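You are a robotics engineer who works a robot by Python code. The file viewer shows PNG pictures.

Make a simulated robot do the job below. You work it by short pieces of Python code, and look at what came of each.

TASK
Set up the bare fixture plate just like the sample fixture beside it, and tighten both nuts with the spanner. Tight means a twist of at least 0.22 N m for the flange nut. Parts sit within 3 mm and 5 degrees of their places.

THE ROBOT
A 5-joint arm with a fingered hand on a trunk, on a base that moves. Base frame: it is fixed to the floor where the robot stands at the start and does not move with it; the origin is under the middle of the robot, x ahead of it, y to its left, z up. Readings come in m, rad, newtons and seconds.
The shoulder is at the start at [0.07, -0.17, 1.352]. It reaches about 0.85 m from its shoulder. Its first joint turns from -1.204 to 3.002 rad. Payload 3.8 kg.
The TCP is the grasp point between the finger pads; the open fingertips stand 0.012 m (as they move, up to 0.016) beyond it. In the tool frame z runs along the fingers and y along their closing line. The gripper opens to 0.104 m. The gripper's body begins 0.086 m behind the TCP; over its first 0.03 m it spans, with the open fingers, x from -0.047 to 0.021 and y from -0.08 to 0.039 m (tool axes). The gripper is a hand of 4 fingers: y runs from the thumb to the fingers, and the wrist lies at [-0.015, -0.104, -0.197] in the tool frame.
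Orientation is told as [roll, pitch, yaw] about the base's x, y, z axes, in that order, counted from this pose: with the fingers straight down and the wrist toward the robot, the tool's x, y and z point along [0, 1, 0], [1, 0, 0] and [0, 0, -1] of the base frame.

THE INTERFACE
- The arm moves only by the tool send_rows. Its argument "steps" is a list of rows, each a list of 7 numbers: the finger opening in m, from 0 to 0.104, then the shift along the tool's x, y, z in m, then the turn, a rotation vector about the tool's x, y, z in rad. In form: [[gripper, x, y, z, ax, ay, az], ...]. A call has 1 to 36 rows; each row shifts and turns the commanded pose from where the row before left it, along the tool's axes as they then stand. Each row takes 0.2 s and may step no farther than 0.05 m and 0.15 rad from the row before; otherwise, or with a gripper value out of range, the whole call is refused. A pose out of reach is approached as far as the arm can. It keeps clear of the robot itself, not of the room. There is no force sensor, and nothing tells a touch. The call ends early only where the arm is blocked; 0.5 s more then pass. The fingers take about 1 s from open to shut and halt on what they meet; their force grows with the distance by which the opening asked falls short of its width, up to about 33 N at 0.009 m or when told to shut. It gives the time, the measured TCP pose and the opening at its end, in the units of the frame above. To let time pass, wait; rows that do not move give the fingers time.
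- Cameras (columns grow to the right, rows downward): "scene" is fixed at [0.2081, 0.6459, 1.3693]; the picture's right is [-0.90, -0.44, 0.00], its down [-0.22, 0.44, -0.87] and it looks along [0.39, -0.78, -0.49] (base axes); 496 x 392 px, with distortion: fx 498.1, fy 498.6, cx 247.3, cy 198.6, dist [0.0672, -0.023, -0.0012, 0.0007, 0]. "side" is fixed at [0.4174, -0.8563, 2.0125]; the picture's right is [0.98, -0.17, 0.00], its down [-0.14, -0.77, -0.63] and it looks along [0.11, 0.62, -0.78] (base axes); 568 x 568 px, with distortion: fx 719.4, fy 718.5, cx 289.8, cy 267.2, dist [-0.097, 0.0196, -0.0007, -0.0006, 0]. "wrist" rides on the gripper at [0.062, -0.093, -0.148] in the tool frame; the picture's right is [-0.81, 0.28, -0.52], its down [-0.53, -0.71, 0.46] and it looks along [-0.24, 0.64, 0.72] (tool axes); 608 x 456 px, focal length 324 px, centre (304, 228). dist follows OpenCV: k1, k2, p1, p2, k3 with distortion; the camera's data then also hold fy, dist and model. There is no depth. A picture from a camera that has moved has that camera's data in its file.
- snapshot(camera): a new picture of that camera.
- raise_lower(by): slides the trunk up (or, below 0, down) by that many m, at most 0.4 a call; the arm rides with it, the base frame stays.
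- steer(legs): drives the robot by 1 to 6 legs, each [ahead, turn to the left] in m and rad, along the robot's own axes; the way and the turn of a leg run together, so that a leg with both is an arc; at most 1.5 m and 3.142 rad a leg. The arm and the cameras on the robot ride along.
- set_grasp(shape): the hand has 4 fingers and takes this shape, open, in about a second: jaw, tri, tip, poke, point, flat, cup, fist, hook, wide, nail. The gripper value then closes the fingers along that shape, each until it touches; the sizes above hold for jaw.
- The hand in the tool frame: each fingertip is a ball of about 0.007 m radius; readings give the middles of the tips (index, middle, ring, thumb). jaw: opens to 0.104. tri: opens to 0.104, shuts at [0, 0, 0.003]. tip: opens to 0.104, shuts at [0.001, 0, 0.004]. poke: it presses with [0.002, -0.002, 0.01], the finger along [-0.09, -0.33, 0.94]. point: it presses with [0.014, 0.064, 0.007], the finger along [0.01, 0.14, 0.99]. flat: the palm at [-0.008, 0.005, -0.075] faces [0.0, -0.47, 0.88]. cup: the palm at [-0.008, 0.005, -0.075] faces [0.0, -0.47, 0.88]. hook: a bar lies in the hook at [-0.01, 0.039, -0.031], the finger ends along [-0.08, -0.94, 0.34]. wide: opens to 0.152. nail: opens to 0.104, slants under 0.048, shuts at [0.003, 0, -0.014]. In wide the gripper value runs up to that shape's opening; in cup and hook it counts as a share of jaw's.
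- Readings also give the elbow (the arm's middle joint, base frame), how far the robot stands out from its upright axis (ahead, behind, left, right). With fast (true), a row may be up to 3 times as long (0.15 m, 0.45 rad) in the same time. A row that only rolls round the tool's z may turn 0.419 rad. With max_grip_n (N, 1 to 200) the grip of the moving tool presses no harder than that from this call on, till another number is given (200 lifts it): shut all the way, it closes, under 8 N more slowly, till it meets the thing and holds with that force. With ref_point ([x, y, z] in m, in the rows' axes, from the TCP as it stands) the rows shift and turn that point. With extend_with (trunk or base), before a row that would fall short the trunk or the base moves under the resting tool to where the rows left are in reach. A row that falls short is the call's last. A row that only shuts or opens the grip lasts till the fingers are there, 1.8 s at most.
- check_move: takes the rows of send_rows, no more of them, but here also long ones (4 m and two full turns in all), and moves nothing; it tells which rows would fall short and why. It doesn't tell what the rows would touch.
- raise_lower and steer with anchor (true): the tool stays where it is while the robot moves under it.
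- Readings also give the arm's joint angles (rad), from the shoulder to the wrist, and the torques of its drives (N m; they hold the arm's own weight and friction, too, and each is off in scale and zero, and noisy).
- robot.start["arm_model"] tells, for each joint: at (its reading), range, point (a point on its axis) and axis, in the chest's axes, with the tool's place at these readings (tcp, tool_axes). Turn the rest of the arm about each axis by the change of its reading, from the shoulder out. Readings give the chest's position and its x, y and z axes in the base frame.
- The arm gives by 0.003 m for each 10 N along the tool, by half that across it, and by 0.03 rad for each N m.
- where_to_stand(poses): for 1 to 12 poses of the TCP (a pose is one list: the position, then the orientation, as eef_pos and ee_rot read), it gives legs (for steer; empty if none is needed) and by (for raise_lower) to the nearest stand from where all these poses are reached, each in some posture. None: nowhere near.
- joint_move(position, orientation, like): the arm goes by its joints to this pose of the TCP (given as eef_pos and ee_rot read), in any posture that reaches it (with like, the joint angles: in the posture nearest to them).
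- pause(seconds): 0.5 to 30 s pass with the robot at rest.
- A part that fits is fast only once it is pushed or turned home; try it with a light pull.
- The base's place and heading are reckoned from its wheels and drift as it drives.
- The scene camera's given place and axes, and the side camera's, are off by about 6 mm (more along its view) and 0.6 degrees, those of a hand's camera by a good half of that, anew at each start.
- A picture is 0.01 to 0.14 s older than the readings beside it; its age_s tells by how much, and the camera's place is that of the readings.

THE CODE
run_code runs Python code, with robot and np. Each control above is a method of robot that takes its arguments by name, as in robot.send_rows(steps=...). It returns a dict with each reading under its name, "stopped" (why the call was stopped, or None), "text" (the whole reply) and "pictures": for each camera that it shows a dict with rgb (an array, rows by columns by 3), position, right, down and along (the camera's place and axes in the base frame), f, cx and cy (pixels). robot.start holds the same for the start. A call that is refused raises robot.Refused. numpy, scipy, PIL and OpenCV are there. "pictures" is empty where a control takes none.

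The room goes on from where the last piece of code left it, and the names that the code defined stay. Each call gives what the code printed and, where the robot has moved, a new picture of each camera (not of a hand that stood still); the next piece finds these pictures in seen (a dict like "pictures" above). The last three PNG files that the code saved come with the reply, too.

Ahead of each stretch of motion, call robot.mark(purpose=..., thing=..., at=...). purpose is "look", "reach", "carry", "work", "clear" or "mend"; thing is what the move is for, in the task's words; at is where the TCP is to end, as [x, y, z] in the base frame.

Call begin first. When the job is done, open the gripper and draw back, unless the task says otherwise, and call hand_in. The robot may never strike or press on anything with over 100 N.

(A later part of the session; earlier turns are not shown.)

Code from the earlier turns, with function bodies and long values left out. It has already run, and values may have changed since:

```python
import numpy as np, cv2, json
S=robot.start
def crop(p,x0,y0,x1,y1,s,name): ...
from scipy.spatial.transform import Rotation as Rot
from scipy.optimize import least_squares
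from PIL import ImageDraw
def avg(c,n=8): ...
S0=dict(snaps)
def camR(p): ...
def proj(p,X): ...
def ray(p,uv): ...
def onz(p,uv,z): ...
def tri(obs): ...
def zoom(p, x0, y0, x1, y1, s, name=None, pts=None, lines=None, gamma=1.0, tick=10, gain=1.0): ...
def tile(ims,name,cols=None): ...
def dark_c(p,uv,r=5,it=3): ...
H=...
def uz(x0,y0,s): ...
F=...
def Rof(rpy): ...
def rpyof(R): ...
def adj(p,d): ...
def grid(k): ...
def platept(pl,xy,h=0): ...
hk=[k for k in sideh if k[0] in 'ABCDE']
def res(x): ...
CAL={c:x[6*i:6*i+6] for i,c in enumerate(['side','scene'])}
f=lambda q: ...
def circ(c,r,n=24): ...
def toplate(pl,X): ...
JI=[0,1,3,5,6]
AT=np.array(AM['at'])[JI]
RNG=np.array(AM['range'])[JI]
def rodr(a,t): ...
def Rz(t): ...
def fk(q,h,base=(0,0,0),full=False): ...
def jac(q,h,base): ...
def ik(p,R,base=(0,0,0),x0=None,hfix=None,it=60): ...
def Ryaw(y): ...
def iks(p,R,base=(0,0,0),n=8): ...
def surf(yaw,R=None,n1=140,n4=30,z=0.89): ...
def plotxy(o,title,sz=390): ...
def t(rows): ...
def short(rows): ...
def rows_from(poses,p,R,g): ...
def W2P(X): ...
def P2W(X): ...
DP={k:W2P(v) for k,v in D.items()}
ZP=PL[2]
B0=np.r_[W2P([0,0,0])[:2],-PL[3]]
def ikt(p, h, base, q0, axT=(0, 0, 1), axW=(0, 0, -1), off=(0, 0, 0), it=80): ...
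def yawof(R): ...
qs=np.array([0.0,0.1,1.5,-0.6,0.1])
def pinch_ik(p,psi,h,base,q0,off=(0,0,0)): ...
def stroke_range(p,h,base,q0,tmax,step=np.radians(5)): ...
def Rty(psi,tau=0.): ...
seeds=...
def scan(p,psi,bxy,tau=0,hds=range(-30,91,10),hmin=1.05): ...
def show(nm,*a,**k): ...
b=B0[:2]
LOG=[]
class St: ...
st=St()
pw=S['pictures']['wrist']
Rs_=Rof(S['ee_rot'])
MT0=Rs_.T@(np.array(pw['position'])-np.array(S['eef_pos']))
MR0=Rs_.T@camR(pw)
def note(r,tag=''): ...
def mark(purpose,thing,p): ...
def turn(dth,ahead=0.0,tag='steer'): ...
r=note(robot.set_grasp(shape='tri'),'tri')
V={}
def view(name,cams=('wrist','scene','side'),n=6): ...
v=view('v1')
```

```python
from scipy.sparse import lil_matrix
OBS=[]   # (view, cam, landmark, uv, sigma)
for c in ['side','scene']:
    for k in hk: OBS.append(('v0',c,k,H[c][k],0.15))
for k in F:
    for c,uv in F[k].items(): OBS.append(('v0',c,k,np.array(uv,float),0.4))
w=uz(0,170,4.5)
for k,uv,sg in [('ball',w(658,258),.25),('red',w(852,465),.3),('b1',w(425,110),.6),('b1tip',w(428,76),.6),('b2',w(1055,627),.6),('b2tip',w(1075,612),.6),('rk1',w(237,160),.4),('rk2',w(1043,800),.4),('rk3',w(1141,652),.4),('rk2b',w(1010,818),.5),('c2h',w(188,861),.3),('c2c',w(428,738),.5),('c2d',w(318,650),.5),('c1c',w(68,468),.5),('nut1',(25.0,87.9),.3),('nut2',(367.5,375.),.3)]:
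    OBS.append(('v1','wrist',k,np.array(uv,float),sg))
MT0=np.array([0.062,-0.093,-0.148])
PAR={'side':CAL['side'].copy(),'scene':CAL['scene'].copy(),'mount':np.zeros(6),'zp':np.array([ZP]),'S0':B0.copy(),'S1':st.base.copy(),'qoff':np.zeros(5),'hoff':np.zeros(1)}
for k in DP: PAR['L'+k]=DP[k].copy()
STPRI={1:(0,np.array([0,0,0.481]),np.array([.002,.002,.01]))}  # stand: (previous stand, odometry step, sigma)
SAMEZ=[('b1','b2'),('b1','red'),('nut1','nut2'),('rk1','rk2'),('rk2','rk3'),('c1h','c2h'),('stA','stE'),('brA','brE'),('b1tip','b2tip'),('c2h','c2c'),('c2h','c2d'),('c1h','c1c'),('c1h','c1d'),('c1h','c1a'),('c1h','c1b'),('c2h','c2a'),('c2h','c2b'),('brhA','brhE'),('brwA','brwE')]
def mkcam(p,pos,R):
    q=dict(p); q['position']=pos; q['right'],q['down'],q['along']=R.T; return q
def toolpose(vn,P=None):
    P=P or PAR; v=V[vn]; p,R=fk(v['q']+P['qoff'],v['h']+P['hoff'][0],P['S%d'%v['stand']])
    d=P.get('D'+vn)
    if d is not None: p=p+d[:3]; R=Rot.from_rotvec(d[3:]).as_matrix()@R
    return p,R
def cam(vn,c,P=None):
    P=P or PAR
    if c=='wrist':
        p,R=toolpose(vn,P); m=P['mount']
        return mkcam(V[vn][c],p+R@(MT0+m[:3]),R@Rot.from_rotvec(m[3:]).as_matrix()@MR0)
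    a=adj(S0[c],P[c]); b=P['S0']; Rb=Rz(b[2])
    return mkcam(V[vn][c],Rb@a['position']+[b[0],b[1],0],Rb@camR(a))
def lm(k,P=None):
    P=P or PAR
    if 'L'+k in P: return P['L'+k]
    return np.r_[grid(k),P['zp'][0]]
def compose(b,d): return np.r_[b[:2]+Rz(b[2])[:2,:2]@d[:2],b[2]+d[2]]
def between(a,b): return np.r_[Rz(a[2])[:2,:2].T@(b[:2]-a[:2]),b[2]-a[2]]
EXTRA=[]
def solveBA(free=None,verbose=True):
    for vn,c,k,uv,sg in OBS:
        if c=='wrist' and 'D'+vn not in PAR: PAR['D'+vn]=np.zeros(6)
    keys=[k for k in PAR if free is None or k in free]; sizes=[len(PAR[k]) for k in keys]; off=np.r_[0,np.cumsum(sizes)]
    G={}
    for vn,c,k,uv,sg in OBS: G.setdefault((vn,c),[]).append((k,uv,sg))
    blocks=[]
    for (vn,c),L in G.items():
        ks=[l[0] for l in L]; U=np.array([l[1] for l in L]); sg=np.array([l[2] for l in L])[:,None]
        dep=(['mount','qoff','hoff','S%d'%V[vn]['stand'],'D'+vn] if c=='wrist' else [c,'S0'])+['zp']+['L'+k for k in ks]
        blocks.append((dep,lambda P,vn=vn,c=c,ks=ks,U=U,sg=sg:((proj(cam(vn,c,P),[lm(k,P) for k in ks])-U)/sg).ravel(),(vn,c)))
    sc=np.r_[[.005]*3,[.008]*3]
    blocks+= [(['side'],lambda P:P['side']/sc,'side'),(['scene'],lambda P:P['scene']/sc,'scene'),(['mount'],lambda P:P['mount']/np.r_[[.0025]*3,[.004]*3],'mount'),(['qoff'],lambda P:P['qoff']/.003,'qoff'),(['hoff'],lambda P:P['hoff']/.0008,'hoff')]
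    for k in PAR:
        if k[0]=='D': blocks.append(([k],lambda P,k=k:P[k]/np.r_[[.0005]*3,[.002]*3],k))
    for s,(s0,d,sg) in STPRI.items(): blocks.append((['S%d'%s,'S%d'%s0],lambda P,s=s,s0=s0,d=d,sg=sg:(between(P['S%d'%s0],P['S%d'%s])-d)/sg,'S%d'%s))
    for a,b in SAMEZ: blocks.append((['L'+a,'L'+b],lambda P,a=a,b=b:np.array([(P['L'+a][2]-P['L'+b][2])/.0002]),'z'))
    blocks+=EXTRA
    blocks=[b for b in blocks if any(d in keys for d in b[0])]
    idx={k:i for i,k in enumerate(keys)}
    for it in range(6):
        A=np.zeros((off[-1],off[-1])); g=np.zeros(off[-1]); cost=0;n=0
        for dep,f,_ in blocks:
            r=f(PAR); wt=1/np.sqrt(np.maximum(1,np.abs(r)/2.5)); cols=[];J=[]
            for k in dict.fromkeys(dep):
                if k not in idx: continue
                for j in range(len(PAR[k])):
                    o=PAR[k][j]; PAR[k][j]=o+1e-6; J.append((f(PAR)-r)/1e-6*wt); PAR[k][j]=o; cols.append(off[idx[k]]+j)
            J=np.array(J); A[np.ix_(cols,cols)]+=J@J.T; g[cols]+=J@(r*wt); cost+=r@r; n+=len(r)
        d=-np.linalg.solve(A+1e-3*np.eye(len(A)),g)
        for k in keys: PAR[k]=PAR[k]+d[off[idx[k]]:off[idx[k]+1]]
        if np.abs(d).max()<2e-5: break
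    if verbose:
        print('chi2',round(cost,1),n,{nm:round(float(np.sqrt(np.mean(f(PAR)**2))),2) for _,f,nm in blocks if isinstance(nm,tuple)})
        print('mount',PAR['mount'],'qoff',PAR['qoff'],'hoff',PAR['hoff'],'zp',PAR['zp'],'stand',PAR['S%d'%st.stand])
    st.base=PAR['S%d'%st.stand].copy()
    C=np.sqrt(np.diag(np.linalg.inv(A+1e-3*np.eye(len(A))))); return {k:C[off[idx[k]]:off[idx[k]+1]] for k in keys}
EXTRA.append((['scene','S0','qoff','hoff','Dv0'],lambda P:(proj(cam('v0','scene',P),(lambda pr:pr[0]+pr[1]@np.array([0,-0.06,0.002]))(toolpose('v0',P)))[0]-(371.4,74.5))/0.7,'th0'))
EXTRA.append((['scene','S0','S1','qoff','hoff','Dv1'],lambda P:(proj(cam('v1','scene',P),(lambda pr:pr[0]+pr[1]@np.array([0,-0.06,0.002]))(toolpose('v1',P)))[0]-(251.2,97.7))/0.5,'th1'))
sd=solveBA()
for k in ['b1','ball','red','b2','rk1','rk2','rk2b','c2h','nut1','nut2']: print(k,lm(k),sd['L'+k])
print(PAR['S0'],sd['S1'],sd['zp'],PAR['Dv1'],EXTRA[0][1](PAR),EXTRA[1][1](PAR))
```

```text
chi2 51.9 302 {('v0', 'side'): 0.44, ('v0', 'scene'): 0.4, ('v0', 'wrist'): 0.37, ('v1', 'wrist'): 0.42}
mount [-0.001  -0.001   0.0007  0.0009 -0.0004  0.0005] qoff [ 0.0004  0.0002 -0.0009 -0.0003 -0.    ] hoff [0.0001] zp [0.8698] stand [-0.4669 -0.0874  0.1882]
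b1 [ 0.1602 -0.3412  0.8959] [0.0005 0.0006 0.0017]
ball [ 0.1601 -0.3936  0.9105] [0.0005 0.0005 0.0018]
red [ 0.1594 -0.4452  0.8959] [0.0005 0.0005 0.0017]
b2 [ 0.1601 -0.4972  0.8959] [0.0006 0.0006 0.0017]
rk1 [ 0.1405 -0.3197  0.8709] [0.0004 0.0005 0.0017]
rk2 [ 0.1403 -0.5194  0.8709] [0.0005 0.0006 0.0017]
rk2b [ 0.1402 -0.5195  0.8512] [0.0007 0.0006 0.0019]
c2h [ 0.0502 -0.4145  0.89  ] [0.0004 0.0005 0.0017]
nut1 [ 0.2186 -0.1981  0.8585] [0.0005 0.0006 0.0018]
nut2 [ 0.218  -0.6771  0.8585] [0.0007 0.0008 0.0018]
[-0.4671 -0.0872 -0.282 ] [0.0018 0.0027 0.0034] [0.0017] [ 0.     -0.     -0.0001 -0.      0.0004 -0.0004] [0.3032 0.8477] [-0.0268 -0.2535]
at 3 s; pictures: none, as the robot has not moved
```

```python
def FK(q,h=None,base=None): return fk(np.array(q)+PAR['qoff'],(st.h if h is None else h)+PAR['hoff'][0],st.base if base is None else base)
def IKT(p,q0,axT=(0,0,1),axW=(0,0,-1),off=(0,0,0),h=None,base=None):
    q,e=ikt(np.array(p,float),(st.h if h is None else h)+PAR['hoff'][0],st.base if base is None else base,np.array(q0)+PAR['qoff'],axT,axW,off)
    assert e<2e-5,('ik',e,q); return q-PAR['qoff']
def ik_near(p,qref,off=(0,0,0),w=np.ones(5)):
    q=qref.copy()
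    for _ in range(30):
        p1,R1,pts,axs=fk(q+PAR['qoff'],st.h+PAR['hoff'][0],st.base,True); p1=p1+R1@np.array(off,float)
        J=np.cross(axs,p1-pts).T; Wi=np.diag(1/w); qn=qref+Wi@J.T@np.linalg.solve(J@Wi@J.T,p-p1+J@(q-qref))
        if np.abs(qn-q).max()<1e-7: break
        q=qn
    return q
def resample(Q,vt=0.03,vr=0.11,vq=0.13,ease=True,nmin=1):
    Q=np.array(Q); Ps=[fk(q,0) for q in Q]; c=[0]
    for i in range(1,len(Q)):
        c.append(c[-1]+1e-9+max(np.linalg.norm(Ps[i][0]-Ps[i-1][0])/vt,Rot.from_matrix(Ps[i][1]@Ps[i-1][1].T).magnitude()/vr,np.abs(Q[i]-Q[i-1]).max()/vq))
    c=np.array(c); T=c[-1]
    if ease:
        n=max(nmin,int(np.ceil(T+min(2,T)))); v=np.minimum(1,np.minimum(np.arange(n)+0.7,np.arange(n)[::-1]+0.5)/2.0); s=np.cumsum(v)/v.sum()*T
    else:
        n=max(nmin,int(np.ceil(T))); s=np.arange(1,n+1)/n*T
    return np.array([np.interp(s,c,Q[:,j]) for j in range(5)]).T
def mkrows(Q,g):
    p,R=fk(st.q,0); return rows_from([fk(q,0) for q in Q],p,R,g)
def send(Q,g=None,tag='',check=True,**kw):
    Q=np.atleast_2d(Q); g=st.g if g is None else g
    g=np.array(g,float) if hasattr(g,'__len__') else np.full(len(Q),g)
    for i in range(0,len(Q),36):
        rows=mkrows(Q[i:i+36],g[i:i+36])
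        if check:
            c=robot.check_move(steps=rows)['text']
            assert c.startswith('every row is in reach'),c
        r=robot.send_rows(steps=rows,**kw); st.q=Q[i:i+36][-1].copy(); st.g=float(g[i:i+36][-1]); note(r,tag)
        if r['stopped']: break
    return r
def describe(Q):
    for q in Q:
        p,R=FK(q); print(q.round(2),p.round(3),'yaw %.0f tilt %.1f'%(np.degrees(yawof(R)),np.degrees(np.arccos(min(1,-R[2,2])))))
ph=np.r_[lm('b2')[:2],0.94]
qh=IKT(ph,[0.3,0.6,1.4,-1.4,1.1]); print(qh)
pa=FK(st.q)[0]
ss=np.linspace(0,1,80)
describe([st.q+(qh-st.q)*s for s in ss[::10]])
Q=[ik_near(pa+(ph-pa)*np.array([s,s,s**2]),st.q+(qh-st.q)*s) for s in ss]
Qr=resample(Q,vq=0.15,vr=0.13); describe(Qr)
print(robot.check_move(steps=mkrows(Qr,0.05))['text'])
```

```text
[ 0.4278  0.6078  1.2745 -1.4179  1.0427]
[-0.93  2.06  1.41  0.16  2.06] [ 0.135 -0.503  1.029] yaw 11 tilt 0.1
[-0.75  1.87  1.39 -0.04  1.93] [ 0.16  -0.577  1.071] yaw 1 tilt 15.4
[-0.58  1.69  1.38 -0.24  1.8 ] [ 0.162 -0.645  1.096] yaw -10 tilt 26.5
[-0.41  1.51  1.36 -0.44  1.67] [ 0.147 -0.697  1.096] yaw -24 tilt 32.7
[-0.24  1.32  1.34 -0.64  1.54] [ 0.129 -0.722  1.071] yaw -38 tilt 33.6
[-0.07  1.14  1.32 -0.84  1.42] [ 0.118 -0.714  1.03 ] yaw -50 tilt 29.4
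[ 0.1   0.96  1.31 -1.04  1.29] [ 0.121 -0.669  0.984] yaw -58 tilt 21.3
[ 0.27  0.77  1.29 -1.24  1.16] [ 0.138 -0.591  0.95 ] yaw -61 tilt 10.6
[-0.91  2.05  1.44  0.11  2.03] [ 0.135 -0.503  1.029] yaw 11 tilt 2.0
[-0.89  2.03  1.5  -0.01  1.96] [ 0.137 -0.502  1.028] yaw 11 tilt 6.7
[-0.91  2.05  1.56 -0.13  1.89] [ 0.14  -0.502  1.025] yaw 14 tilt 12.8
[-0.85  1.98  1.56 -0.15  1.86] [ 0.138 -0.514  1.031] yaw 11 tilt 13.1
[-0.78  1.87  1.57 -0.16  1.86] [ 0.135 -0.526  1.036] yaw 6 tilt 13.1
[-0.71  1.76  1.57 -0.16  1.85] [ 0.131 -0.534  1.038] yaw 1 tilt 15.0
[-0.63  1.65  1.57 -0.16  1.84] [ 0.129 -0.537  1.037] yaw -4 tilt 18.3
[-0.56  1.54  1.57 -0.16  1.83] [ 0.129 -0.535  1.035] yaw -9 tilt 22.5
[-0.49  1.44  1.57 -0.16  1.83] [ 0.131 -0.528  1.031] yaw -15 tilt 27.4
[-0.41  1.33  1.57 -0.16  1.82] [ 0.135 -0.516  1.027] yaw -20 tilt 32.7
[-0.34  1.22  1.57 -0.18  1.8 ] [ 0.141 -0.501  1.023] yaw -25 tilt 37.5
[-0.29  1.15  1.61 -0.32  1.67] [ 0.145 -0.501  1.015] yaw -26 tilt 35.7
[-0.24  1.08  1.65 -0.46  1.58] [ 0.147 -0.5    1.008] yaw -30 tilt 34.2
[-0.18  1.01  1.67 -0.6   1.5 ] [ 0.149 -0.5    1.   ] yaw -34 tilt 32.5
[-0.11  0.93  1.67 -0.74  1.43] [ 0.151 -0.499  0.993] yaw -38 tilt 30.1
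[-0.04  0.87  1.67 -0.88  1.36] [ 0.152 -0.499  0.986] yaw -42 tilt 27.0
[ 0.04  0.8   1.64 -1.03  1.29] [ 0.154 -0.499  0.979] yaw -46 tilt 23.0
[ 0.14  0.74  1.59 -1.16  1.23] [ 0.155 -0.498  0.971] yaw -51 tilt 18.0
[ 0.23  0.69  1.52 -1.28  1.17] [ 0.157 -0.498  0.963] yaw -54 tilt 12.4
[ 0.33  0.64  1.41 -1.37  1.11] [ 0.158 -0.498  0.953] yaw -57 tilt 6.3
[ 0.41  0.62  1.31 -1.41  1.06] [ 0.16  -0.497  0.944] yaw -59 tilt 1.5
[ 0.43  0.61  1.27 -1.42  1.04] [ 0.16  -0.497  0.94 ] yaw -59 tilt 0.0
every row is in reach
fingertips at the last pose, as now bent (base frame): [[0.768, -0.243, 0.937], [0.757, -0.257, 0.936], [0.696, -0.224, 0.991], [0.675, -0.171, 0.938]]
at 3 s; pictures: scene, wrist, side
```

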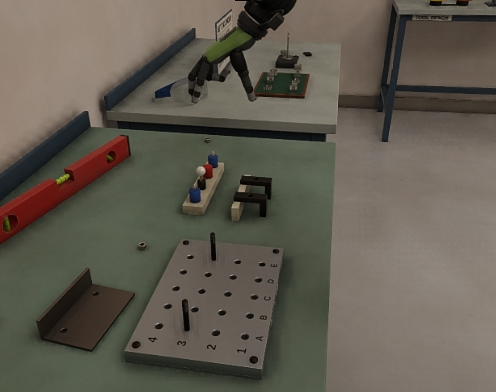

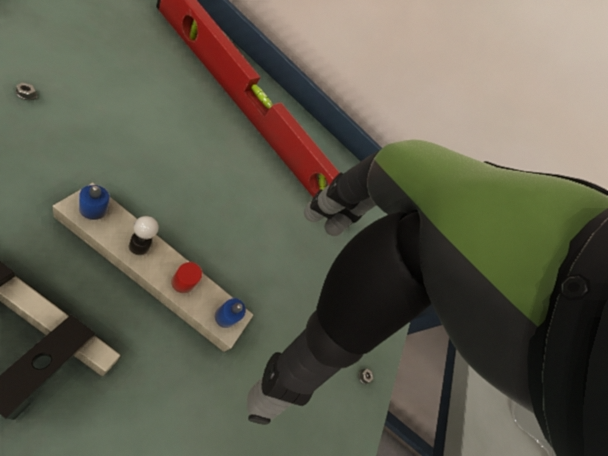

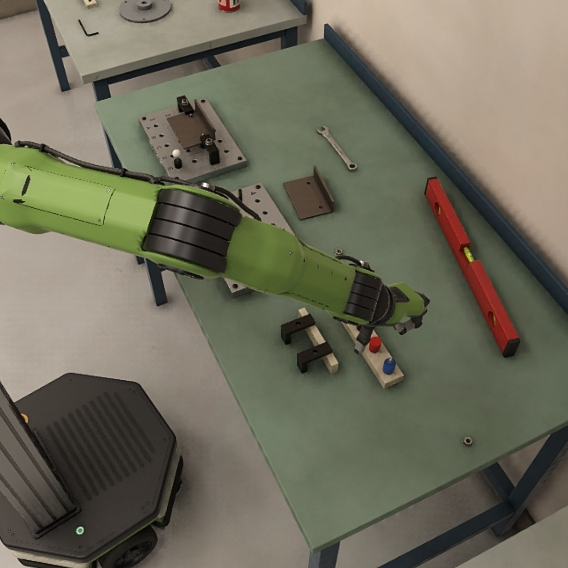

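```python
def geodesic(qa,qb,N=14,wp=8.,wr=1.0,zmin=None,pts=((0,0,0),),Q0=None):
    Q0=np.array([qa+(qb-qa)*s for s in np.linspace(0,1,N+2)]) if Q0 is None else Q0
    pts=np.array(pts,float)
    def f(x):
        Q=np.vstack([qa,x.reshape(-1,5),qb]); Ps=[FK(q) for q in Q]; p=np.array([a for a,_ in Ps]); R=np.array([b for _,b in Ps])
        r=[np.diff(Q,axis=0).ravel(),wp*np.diff(p,axis=0).ravel(),wr*0.7*np.diff(R,axis=0).ravel(),2*np.diff(Q,2,axis=0).ravel(),2*wp*np.diff(p,2,axis=0).ravel()]
        if zmin is not None:
            z=p[1:-1,2][:,None]+R[1:-1,2,:]@pts.T; zm=np.array([zmin(s) for s in np.linspace(0,1,N+2)[1:-1]]) if callable(zmin) else np.full(N,zmin)
            r.append(60*np.clip(zm[:,None]-z,0,None).ravel())
        return np.concatenate(r)
    so=least_squares(f,Q0[1:-1].ravel(),bounds=(np.tile(RNG[:,0]+0.015,N),np.tile(RNG[:,1]-0.015,N)),max_nfev=25)
    Q=np.vstack([qa,so.x.reshape(-1,5),qb])
    from scipy.interpolate import CubicSpline
    return CubicSpline(np.linspace(0,1,N+2),Q)(np.linspace(0,1,120))
ph=np.r_[lm('b2')[:2],0.935]; qh=IKT(ph,qh)
Q=geodesic(st.q,qh,zmin=lambda s:0.93+0.12*(1-s)*0.7,pts=[(0,0.04,0),(0,-0.04,0)])
Qr=resample(Q,vq=0.14,vr=0.12); describe(Qr)
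g=np.interp(np.arange(len(Qr)),[0,len(Qr)*0.6],[0.1,0.042])
r=send(Qr,g,'to b2')
v=view('v2')
print(r['fingertips'])
```

```text
[-0.89  2.01  1.44  0.12  2.03] [ 0.131 -0.505  1.029] yaw 10 tilt 2.0
[-0.82  1.91  1.51  0.03  1.97] [ 0.125 -0.509  1.029] yaw 7 tilt 6.7
[-0.74  1.78  1.57 -0.07  1.9 ] [ 0.12  -0.514  1.027] yaw 3 tilt 11.9
[-0.66  1.64  1.62 -0.18  1.82] [ 0.116 -0.517  1.023] yaw -2 tilt 16.7
[-0.57  1.51  1.66 -0.28  1.74] [ 0.115 -0.519  1.018] yaw -8 tilt 20.8
[-0.49  1.38  1.69 -0.39  1.66] [ 0.116 -0.521  1.012] yaw -14 tilt 24.0
[-0.39  1.25  1.7  -0.5   1.58] [ 0.119 -0.521  1.004] yaw -20 tilt 26.3
[-0.29  1.12  1.7  -0.63  1.49] [ 0.124 -0.521  0.995] yaw -27 tilt 27.2
[-0.19  1.    1.69 -0.76  1.4 ] [ 0.13  -0.52   0.984] yaw -34 tilt 26.5
[-0.08  0.9   1.66 -0.89  1.32] [ 0.137 -0.518  0.974] yaw -40 tilt 24.2
[ 0.03  0.81  1.61 -1.01  1.25] [ 0.144 -0.515  0.965] yaw -45 tilt 20.7
[ 0.13  0.74  1.54 -1.13  1.19] [ 0.15  -0.511  0.956] yaw -49 tilt 16.3
[ 0.23  0.69  1.46 -1.23  1.13] [ 0.155 -0.507  0.948] yaw -53 tilt 11.2
[ 0.33  0.64  1.37 -1.32  1.08] [ 0.158 -0.503  0.941] yaw -56 tilt 5.7
[ 0.4   0.61  1.29 -1.38  1.05] [ 0.16  -0.499  0.936] yaw -58 tilt 1.5
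[ 0.42  0.6   1.26 -1.4   1.04] [ 0.16  -0.497  0.935] yaw -59 tilt 0.0
[to b2] t=6.7 stop=None eef=[0.7175, -0.2102, 0.9335] open=0.042 dq=[ 0.0046 -0.0009 -0.0063 -0.0012 -0.0019] chest=[-0.0001, -0.0008, 1.352] odo=[0.0003, -0.0023, 0.478]
[[0.0083, 0.0286, 0.0041], [-0.0091, 0.0284, 0.0039], [-0.0244, -0.007, -0.0546], [0.0003, -0.029, 0.0033]]
at 7 s; pictures: scene, wrist, side
```

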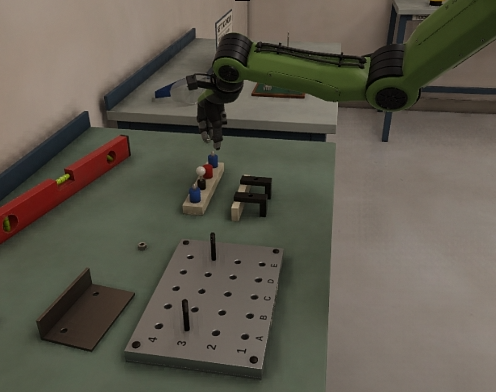

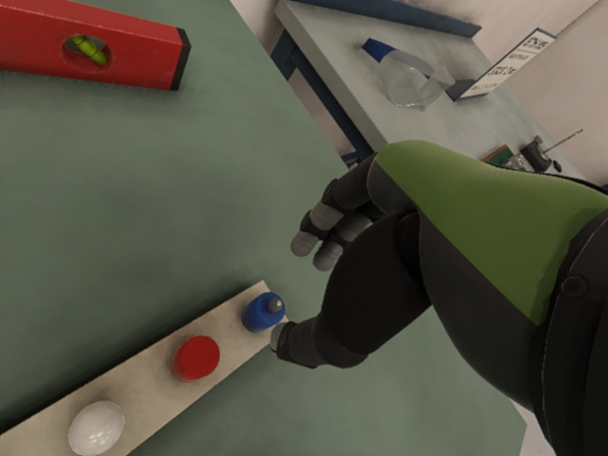

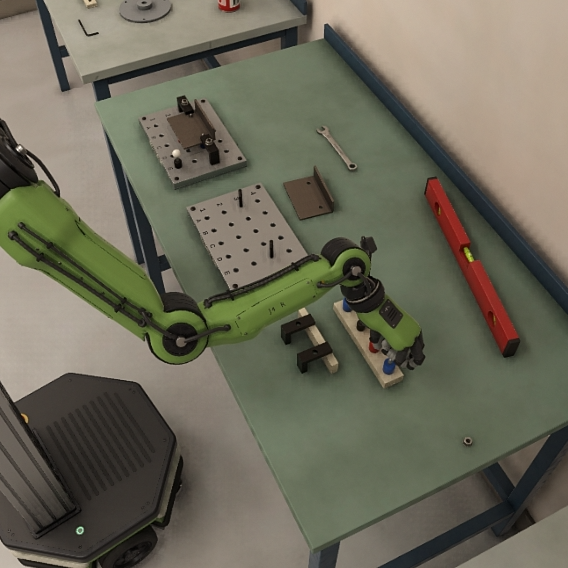

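```python
def chestpose(r):
    C=Rot.from_matrix(np.array(r['chest axes']).T).as_matrix(); return np.array(r['chest position']),C
odo=(0,0,0.481)
print('cmd',fk(st.q,st.h,odo)[0],rpyof(fk(st.q,st.h,odo)[1]))
print('fkread',fk(v['qr'],st.h,odo)[0],rpyof(fk(v['qr'],st.h,odo)[1]))
print('eef',st.r['eef_pos'],st.r['ee_rot'])
for vn in ['v0','v1','v2']:
    pw=V[vn]['wrist']; Rc=camR(pw)@MR0.T; print(vn,np.array(pw['position'])-Rc@MT0,rpyof(Rc),V[vn]['r']['eef_pos'],V[vn]['r']['ee_rot'])
def cyl(c,r,h0,h1): return [circ([c[0],c[1],h0],r),circ([c[0],c[1],h1],r)]
def tips(vn):
    p,R=toolpose(vn); return p+np.array(V[vn]['r']['fingertips'])@R.T
C=cam('v2','wrist'); zr=lm('rk1')[2]
L=cyl(lm('b2'),.011,zr,zr+.025)+cyl(lm('red'),.011,zr,zr+.025)
zoom(v['wrist'],40,210,360,456,4,'a.png',tick=20,gamma=0.7,lines=[proj(C,l) for l in L],pts=np.r_[proj(C,tips('v2')),proj(C,[lm('ball'),lm('rk3'),lm('b2tip')])])
```

```text
cmd [ 0.7186 -0.2111  0.935 ] [ 0.0006 -0.0003 -0.731 ]
fkread [ 0.719  -0.2112  0.9348] [-0.0011  0.0026 -0.733 ]
eef [0.7175, -0.2102, 0.9335] [0.002, 0.004, -0.731]
v0 [ 0.5126 -0.5196  1.0272] [ 0.     0.001 -0.001] [0.5126, -0.5218, 1.0275] [0.0, 0.001, -0.001]
v1 [ 0.6958 -0.2236  1.0284] [0.0003 0.0002 0.4807] [0.6978, -0.2237, 1.0292] [-0.001, 0.002, 0.481]
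v2 [ 0.7199 -0.2104  0.9326] [-0.001   0.0005 -0.7313] [0.7175, -0.2102, 0.9335] [0.002, 0.004, -0.731]
at 7 s; pictures: a.png
```

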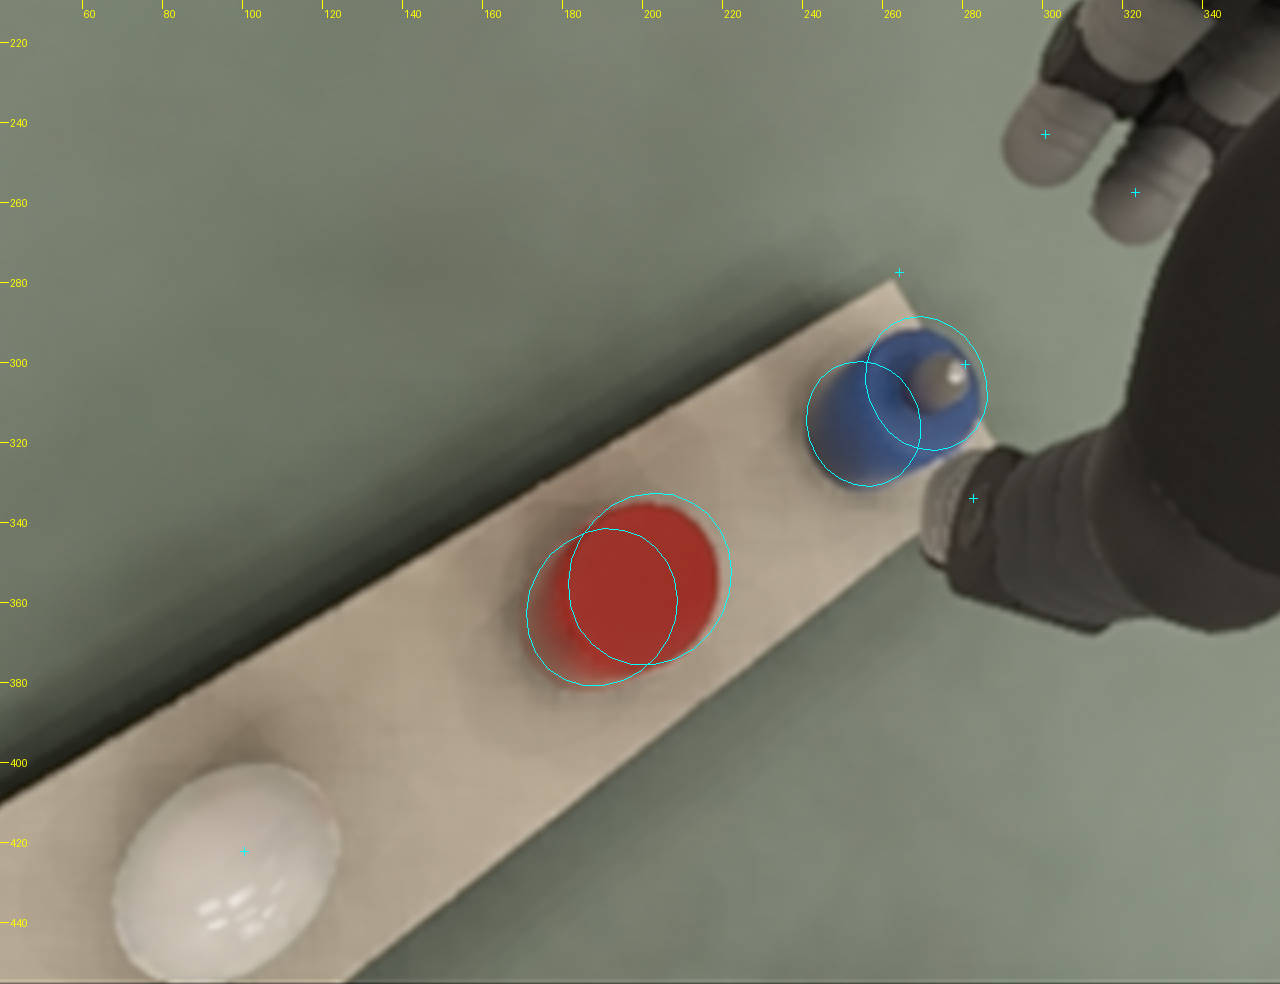

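```python
from scipy.ndimage import map_coordinates, gaussian_filter1d
from scipy.spatial import ConvexHull
def edges(img,c,n,R=3.0,pol=None,mode='rgb'):
    t=np.arange(-R-1,R+1.01,0.2); X=c[:,0,None]+n[:,0,None]*t; Y=c[:,1,None]+n[:,1,None]*t
    a=np.asarray(img,float)
    prof=np.stack([map_coordinates(a[:,:,k],[Y,X],order=1,mode='nearest') for k in range(3)],2)
    d=gaussian_filter1d(prof,2.5,axis=1,order=1)*5
    if pol is not None: m=np.clip(pol*d.mean(2),0,None)*1.7
    else: m=np.linalg.norm(d,axis=2)
    sc=m*np.exp(-0.5*(t/(R*0.9))**2)*(np.abs(t)<=R); k=sc.argmax(1); out=[];stg=[]
    for i,kk in enumerate(k):
        lo,hi=max(0,kk-6),min(len(t),kk+7); w=np.clip(m[i,lo:hi]-0.5*m[i,kk],0,None)+1e-9
        out.append((w*t[lo:hi]).sum()/w.sum()); stg.append(m[i,kk])
    ok=(c[:,0]>2)&(c[:,0]<a.shape[1]-3)&(c[:,1]>2)&(c[:,1]<a.shape[0]-3)
    return np.array(out),np.array(stg)*ok
def seg2(C,A,T):
    c=proj(C,A); d=proj(C,A+1e-4*T)-c; d/=np.linalg.norm(d,axis=1,keepdims=True)+1e-12
    return c,np.c_[d[:,1],-d[:,0]]
def basis(a):
    a=np.array(a,float)/np.linalg.norm(a); e=np.cross(a,[0,1,0] if abs(a[1])<0.9 else [1,0,0]); e/=np.linalg.norm(e); return a,e,np.cross(a,e)
def m_circle(c,r,ax=(0,0,1),n=40,t0=0,t1=2*np.pi,e1=None):
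    a,e,f=basis(ax)
    if e1 is not None: e=e1-a*(a@e1); e/=np.linalg.norm(e); f=np.cross(a,e)
    t=t0+(np.arange(n)+.5)/n*(t1-t0); return np.array(c)+r*(np.outer(np.cos(t),e)+np.outer(np.sin(t),f)), -np.outer(np.sin(t),e)+np.outer(np.cos(t),f)
def m_sphere(C,c,r,n=48):
    d=np.array(c)-C['position']; L=np.linalg.norm(d); return m_circle(np.array(c)-d*(r/L)**2,r*np.sqrt(1-(r/L)**2),d,n)
def m_line(a,b,n=12):
    a=np.array(a,float);b=np.array(b,float); s=(np.arange(n)+.5)/n; return a+np.outer(s,b-a),np.tile((b-a)/np.linalg.norm(b-a),(n,1))
def m_cyl(C,c0,ax,r,h0,h1,parts='sbt',n=10):
    # s sides, b near half of the bottom rim, t far half of the top rim, T whole top rim
    a=np.array(ax,float)/np.linalg.norm(ax); c0=np.array(c0,float); d=C['position']-c0; d=d-a*(a@d); L=np.linalg.norm(d); e=d/L; f=np.cross(a,e); al=np.arccos(r/L); out=[]
    if 's' in parts:
        for sg in (1,-1): o=c0+r*(np.cos(al)*e+sg*np.sin(al)*f); out.append(m_line(o+a*h0,o+a*h1,n))
    if 'b' in parts: out.append(m_circle(c0+a*h0,r,a,2*n,-al,al,e))
    if 't' in parts: out.append(m_circle(c0+a*h1,r,a,2*n,al,2*np.pi-al,e))
    if 'T' in parts: out.append(m_circle(c0+a*h1,r,a,4*n))
    return cat(out)
def cat(L): return np.vstack([l[0] for l in L]),np.vstack([l[1] for l in L])
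def efit(items,x0,prior=None,Rs=(4,2.5,1.5),thr=4,fs=0.3):
    # items: (camfun(x) or cam, model(x,C), mask(c) or None)
    x=np.array(x0,float); x00=x.copy()
    for R in Rs:
        E=[]
        for C,model,mask in items:
            Cx=C(x) if callable(C) else C; A,T=model(x,Cx); c,n=seg2(Cx,A,T); t,s=edges(Cx['rgb'],c,n,R)
            ok=s>thr
            if mask is not None: ok&=mask(c)
            E.append((c+n*t[:,None],n,ok))
        def f(x):
            r=[]
            for (C,model,mask),(e,n,ok) in zip(items,E):
                Cx=C(x) if callable(C) else C; r.append((((proj(Cx,model(x,Cx)[0])-e)*n).sum(1))[ok])
            if prior is not None: r.append((x-x00)/np.array(prior)*fs)
            return np.concatenate(r)
        so=least_squares(f,x,loss='cauchy',f_scale=fs,x_scale=np.array(prior) if prior is not None else 1e-3,diff_step=None); x=so.x
    efit.E=[e[ok] for e,n,ok in E]; efit.res=np.median(np.abs(so.fun)); efit.n=len(so.fun)
    return x
def dots(im,x0,y0,s,P,col='red'):
    d=ImageDraw.Draw(im)
    for u,v in P: X,Y=(u-x0+.5)*s,(v-y0+.5)*s; d.ellipse([X-1,Y-1,X+1,Y+1],fill=col)
    return im
def show_fit(C,box,s,A=None,E=None,name=None,gamma=0.7,tick=10):
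    im=zoom(C,*box,s,gamma=gamma,tick=tick)
    if A is not None: dots(im,box[0],box[1],s,proj(C,A),'cyan')
    if E is not None: dots(im,box[0],box[1],s,E,'red')
    if name: im.save(name)
    return im
def addobs(vn,c,k,X,sg):
    global OBS
    OBS=[o for o in OBS if o[:3]!=(vn,c,k)]+[(vn,c,k,proj(cam(vn,c),X)[0],sg)]
AA=[];EE=[]
for vn in ['v1','v2']:
    C=cam(vn,'wrist')
    x=efit([(C,lambda x,C:m_sphere(C,x[:3],x[3]),None)],np.r_[lm('ball'),.01],[.003]*3+[.0003],Rs=(6,3,1.5)); print(vn,'ball',x,efit.res); addobs(vn,'wrist','ball',x[:3],0.2)
    if vn=='v2': AA.append(m_sphere(C,x[:3],x[3])[0]);EE+=efit.E
    for k in ['red','b2']+(['b1'] if vn=='v1' else []):
        mod=lambda x,C:m_cyl(C,x[:3],(0,0,1),x[3],-x[4],0)
        x=efit([(C,mod,None)],np.r_[lm(k),.0105,.025],[.002]*3+[.0005,.001]); print(vn,k,x,efit.res); addobs(vn,'wrist',k,x[:3],0.25)
        if vn=='v2': AA.append(mod(x,C)[0]);EE+=efit.E
TIPOBS=[]
C=cam('v2','wrist')
for i in (0,1):
    t0=tips('v2')[i]; c0=proj(C,t0)[0]
    x=efit([(C,lambda x,C:m_sphere(C,x[:3],x[3]),lambda c:((c-c0)@np.array([-.6,.8]))>2.5)],np.r_[t0+[0,0,-.001],.0063],[.002]*3+[.0005]); print('tip',i,x,t0,efit.res)
    AA.append(m_sphere(C,x[:3],x[3])[0]);EE+=efit.E; TIPOBS.append((np.array(V['v2']['r']['fingertips'][i]),proj(C,x[:3])[0]))
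show_fit(C,(40,210,360,456),4,np.vstack(AA),np.vstack(EE),'a.png',tick=20)
w=uz(40,210,4); OBS.append(('v2','wrist','rk3',w(893,279),0.4))
def tipres(P):
    m=P['mount']; C=mkcam(S0['wrist'],MT0+m[:3],Rot.from_rotvec(m[3:]).as_matrix()@MR0)
    return ((proj(C,[t for t,_ in TIPOBS])-np.array([u for _,u in TIPOBS]))/0.7).ravel()
EXTRA.append((['mount'],tipres,'tips'))
sd=solveBA(); print(tipres(PAR),PAR['Dv2'])
for k in ['b1','ball','red','b2','rk1']: print(k,lm(k))
print(toolpose('v2')[0])
```

```text
v1 ball [ 0.1601 -0.3937  0.9101  0.0094] 0.1158713379091495
v1 red [ 0.1599 -0.4455  0.8961  0.0105  0.0249] 0.07171291803784036
v1 b2 [ 0.1599 -0.4974  0.8959  0.0105  0.025 ] 0.08530073230715429
v1 b1 [ 0.1601 -0.3418  0.8954  0.0105  0.0244] 0.09446277655910404
v2 ball [ 0.1593 -0.3921  0.9098  0.0094] 0.20401605730578143
v2 red [ 0.1593 -0.4437  0.8959  0.0106  0.0259] 0.16524914810795238
v2 b2 [ 0.1594 -0.4959  0.8953  0.0106  0.0248] 0.10907477203317706
tip 0 [ 0.1808 -0.5169  0.9296  0.0067] [ 0.182  -0.5173  0.9309] 0.05659999315062461
tip 1 [ 0.1656 -0.5258  0.9299  0.0067] [ 0.1671 -0.5262  0.9311] 0.07074708850914024
chi2 53.4 320 {('v0', 'side'): 0.42, ('v0', 'scene'): 0.41, ('v0', 'wrist'): 0.42, ('v1', 'wrist'): 0.4, ('v2', 'wrist'): 0.08}
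mount [-0.0001  0.0001 -0.0004  0.0013 -0.0007  0.0003] qoff [-0.0007  0.0004 -0.0008 -0.0003 -0.0001] hoff [0.0001] zp [0.8701] stand [-0.4669 -0.0882  0.1878]
[ 0.2502 -0.0701 -0.0138 -0.3868] [ 0.      0.      0.      0.      0.0001 -0.0001]
b1 [ 0.16   -0.3418  0.8962]
ball [ 0.16   -0.3937  0.9109]
red [ 0.16   -0.4454  0.8962]
b2 [ 0.16   -0.4974  0.8963]
rk1 [ 0.1405 -0.3196  0.8712]
[ 0.1594 -0.4984  0.9346]
at 7 s; pictures: a.png
```

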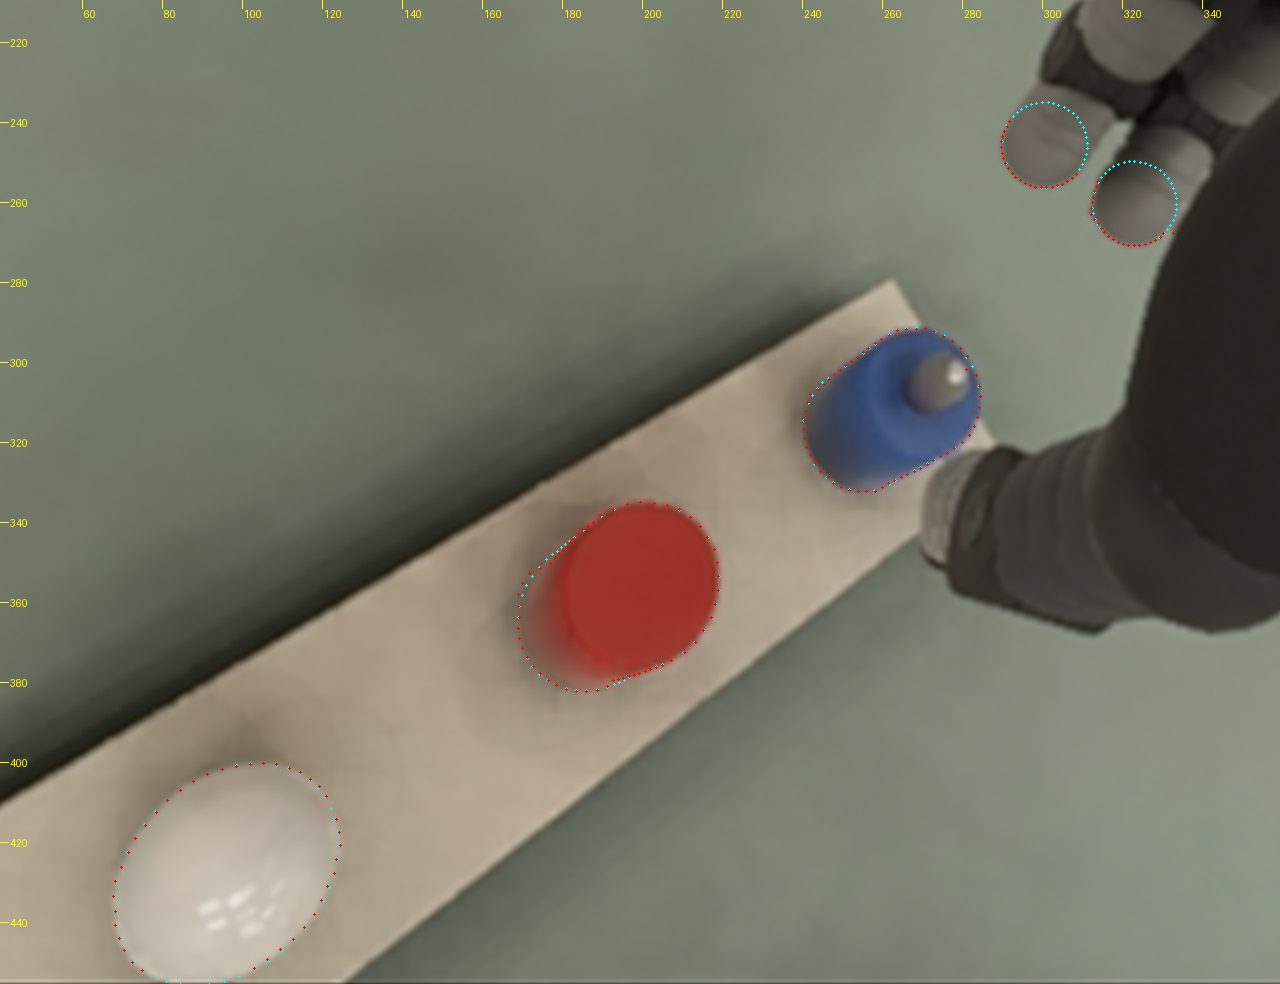

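```python
def line(pts,q0=None,step=0.004,**kw):
    q=st.q.copy() if q0 is None else np.array(q0); Q=[q]
    p,R=FK(q); p=p+R@np.array(kw.get('off',(0,0,0)),float)
    for p1 in pts:
        p1=np.array(p1,float); n=max(2,int(np.linalg.norm(p1-p)/step))
        for s in (np.arange(n)+1)/n: q=IKT(p+(p1-p)*s,q,**kw); Q.append(q)
        p=p1
    return np.array(Q)
def grip(g,tag='grip',**kw):
    r=robot.send_rows(steps=[[float(g),0,0,0,0,0,0]],**kw); st.g=g; note(r,tag); print(r['fingertips']); return r
ZR=0.8712
send(resample(line([np.r_[lm('b2')[:2],ZR+0.018]]),vt=0.016),tag='down b2')
grip(0.0,max_grip_n=12)
v=view('v3')
zoom(v['wrist'],200,210,380,380,6,'a.png',gamma=0.7)
tile([zoom(v['scene'],180,110,250,180,9,gamma=0.6),zoom(v['side'],355,320,425,390,9,gamma=0.6)],'b.png')
```

```text
[down b2] t=8.1 stop=None eef=[0.7179, -0.211, 0.8894] open=0.042 dq=[ 0.0002  0.001   0.0003 -0.0001  0.003 ] chest=[-0.0002, -0.0008, 1.352] odo=[0.0003, -0.0023, 0.478]
[grip] t=9.7 stop=None eef=[0.7181, -0.2113, 0.8895] open=0.0158 dq=[ 0.0002  0.001   0.0003 -0.0001  0.003 ] chest=[0.0, -0.0008, 1.352] odo=[0.0003, -0.0023, 0.478]
[[0.0089, 0.0123, 0.0043], [-0.0091, 0.0144, 0.0045], [-0.0246, -0.007, -0.0589], [0.0002, -0.0161, 0.002]]
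at 10 s; pictures: scene, wrist, side, a.png, b.png
```

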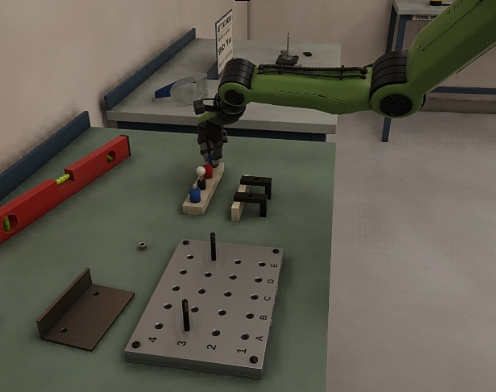

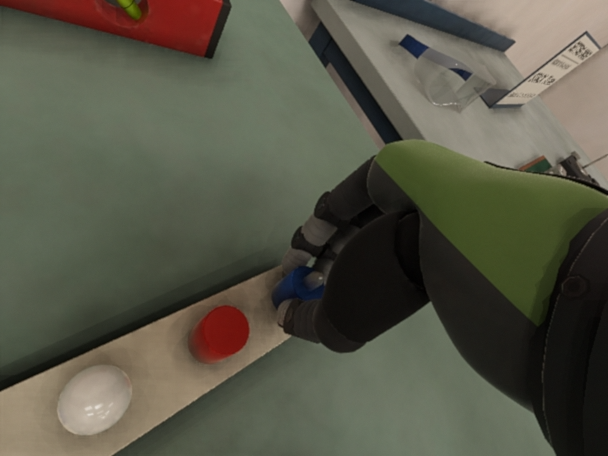

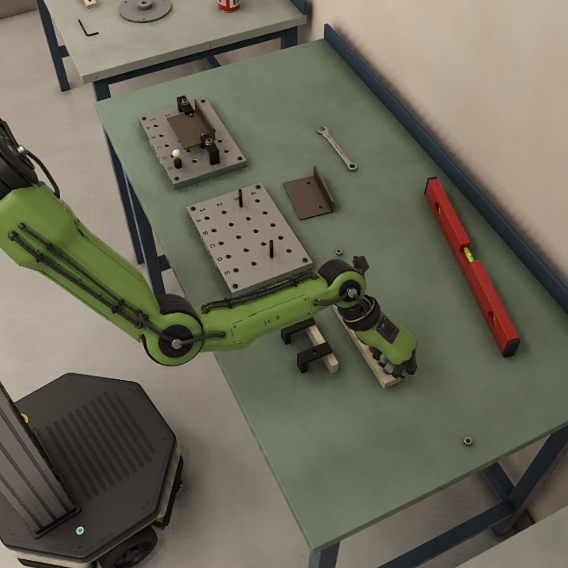

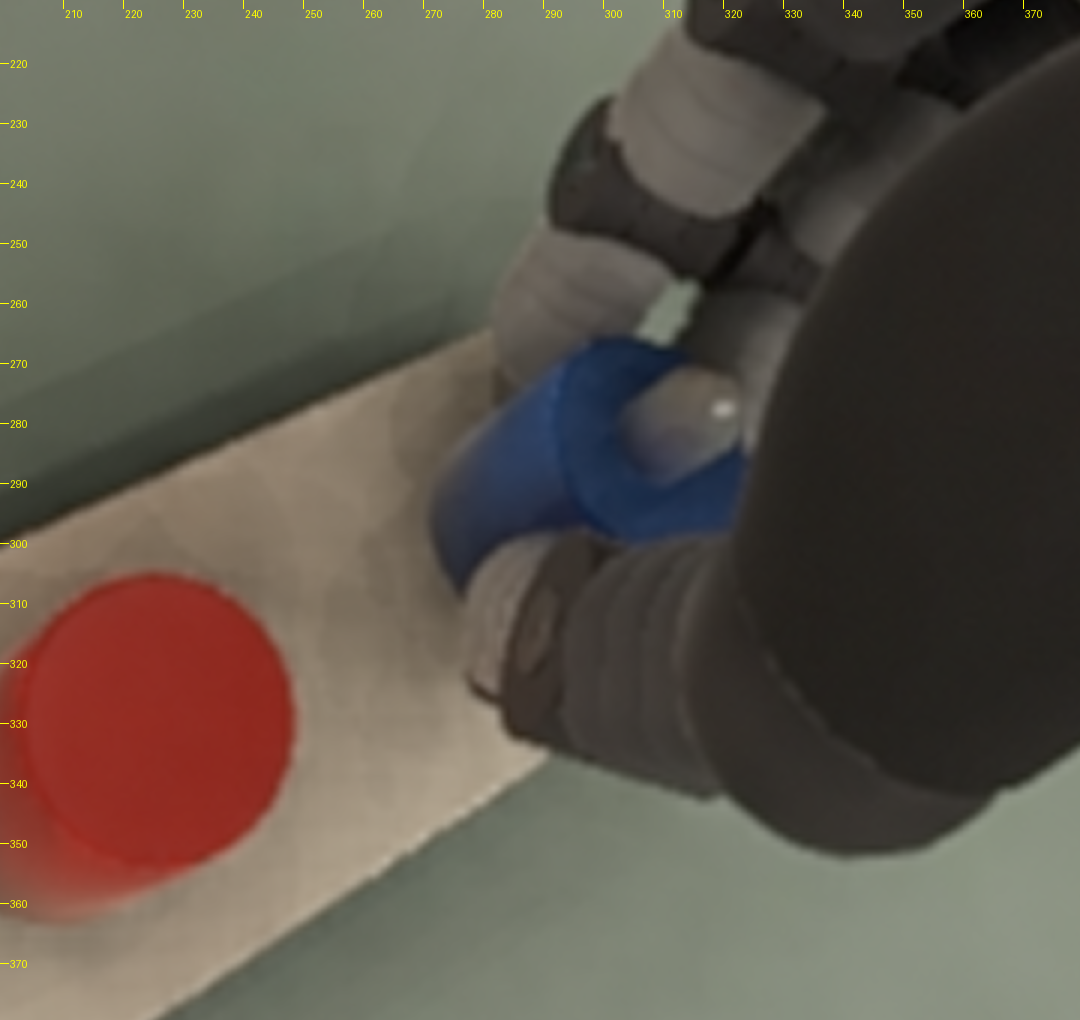

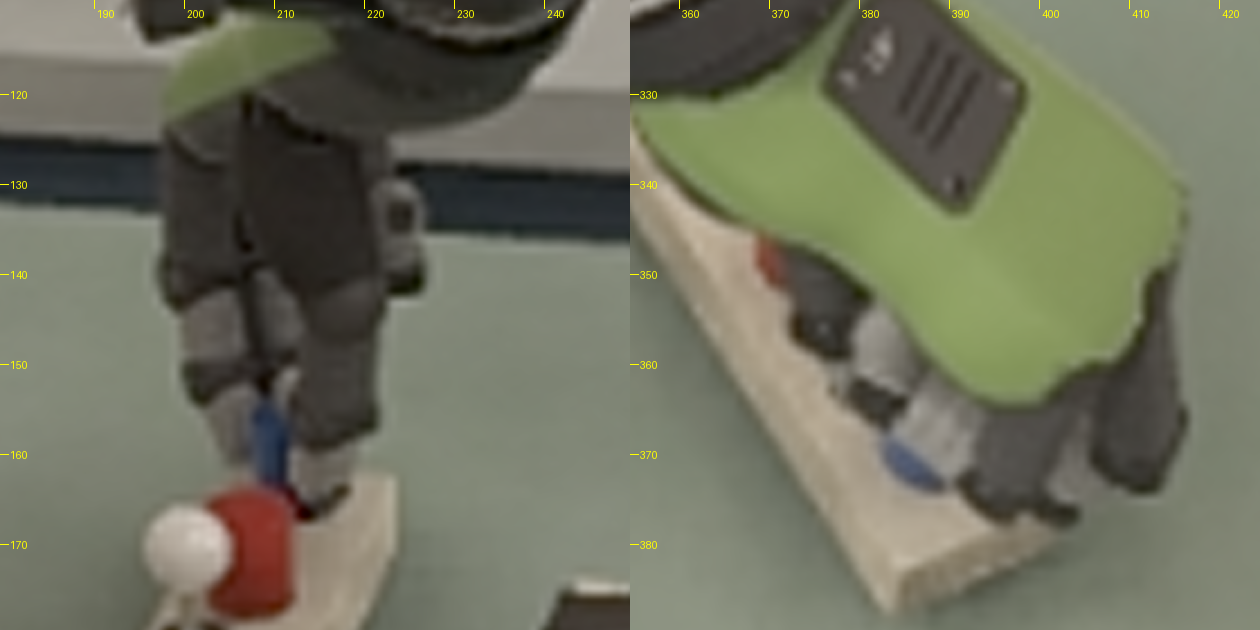

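```python
def rounded(pts,rad=0.03,n=10):
    pts=[np.array(p,float) for p in pts]; out=[]
    for i in range(1,len(pts)-1):
        a,b,c=pts[i-1],pts[i],pts[i+1]; rr=rad[i-1] if hasattr(rad,'__len__') else rad
        r1=min(rr,np.linalg.norm(b-a)*(0.95 if i==1 else 0.5)); r2=min(rr,np.linalg.norm(c-b)*(0.95 if i==len(pts)-2 else 0.5))
        s=b+(a-b)/np.linalg.norm(a-b)*r1; e=b+(c-b)/np.linalg.norm(c-b)*r2
        for t in np.linspace(0,1,n): out.append((1-t)**2*s+2*t*(1-t)*b+t*t*e)
    return out+[pts[-1]]
def timed(Q,vfun,vr=0.11,vq=0.13):
    # speed (m per row) as a function of place; smooth start and stop
    Q=np.array(Q); Ps=[FK(q) for q in Q]; c=[0]
    for i in range(1,len(Q)):
        c.append(c[-1]+1e-9+max(np.linalg.norm(Ps[i][0]-Ps[i-1][0])/vfun(Ps[i][0]),Rot.from_matrix(Ps[i][1]@Ps[i-1][1].T).magnitude()/vr,np.abs(Q[i]-Q[i-1]).max()/vq))
    c=np.array(c); T=c[-1]; n=int(np.ceil(T+1)); v=np.minimum(1,np.minimum(np.arange(n)+1.0,np.arange(n)[::-1]+0.8)/2.0); s=np.cumsum(v)/v.sum()*T
    return np.array([np.interp(s,c,Q[:,j]) for j in range(5)]).T
def hop(p1,ztop,rad=0.04,v0=0.010,v1=0.014,vmax=0.04,**kw):
    p0,R=FK(st.q); p0=p0+R@np.array(kw.get('off',(0,0,0)),float); p1=np.array(p1,float)
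    Q=line(rounded([p0,np.r_[p0[:2],ztop],np.r_[p1[:2],ztop],p1],rad),**kw); a=FK(Q[0])[0]; b=FK(Q[-1])[0]
    return timed(Q,lambda p:min(vmax,v0+0.3*np.linalg.norm(p-a),v1+0.3*np.linalg.norm(p-b)))
ZP=PAR['zp'][0]
mark('carry','blue locating pin',np.r_[grid('B3'),ZP+0.018])
Qr=hop(np.r_[grid('B3'),0.922],0.985); print(len(Qr))
r=send(Qr,tag='carry B3'); print(r['fingertips'])
v=view('v4')
zoom(v['wrist'],200,220,360,380,6,'a.png',gamma=0.7)
tile([zoom(v['scene'],160,250,230,320,9,gamma=0.6),zoom(v['side'],215,170,285,240,9,gamma=0.6)],'b.png')
```

```text
23
Traceback (most recent call last):
  File "code25", line 24, in <module>
    r=send(Qr,tag='carry B3'); print(r['fingertips'])
  File "code20", line 33, in send
    assert c.startswith('every row is in reach'),c
           ~~~~~~~~~~~~^^^^^^^^^^^^^^^^^^^^^^^^^
AssertionError: would fall short: row 20, 21 (row 20: the arm would meet the robot's body; short by 0.03 m and 0.07 rad; no clear posture reaches the last pose from here; it does with the base -0.1 m ahead and 0.0 to the left and the trunk moved by -0.15; with extend_with the robot looks for a place from which the rows are in reach)
fingertips at the last pose, as now bent (base frame): [[0.513, 0.221, 0.918], [0.526, 0.208, 0.918], [0.523, 0.183, 0.981], [0.499, 0.193, 0.92]]
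at 10 s; pictures: scene, wrist, side
```

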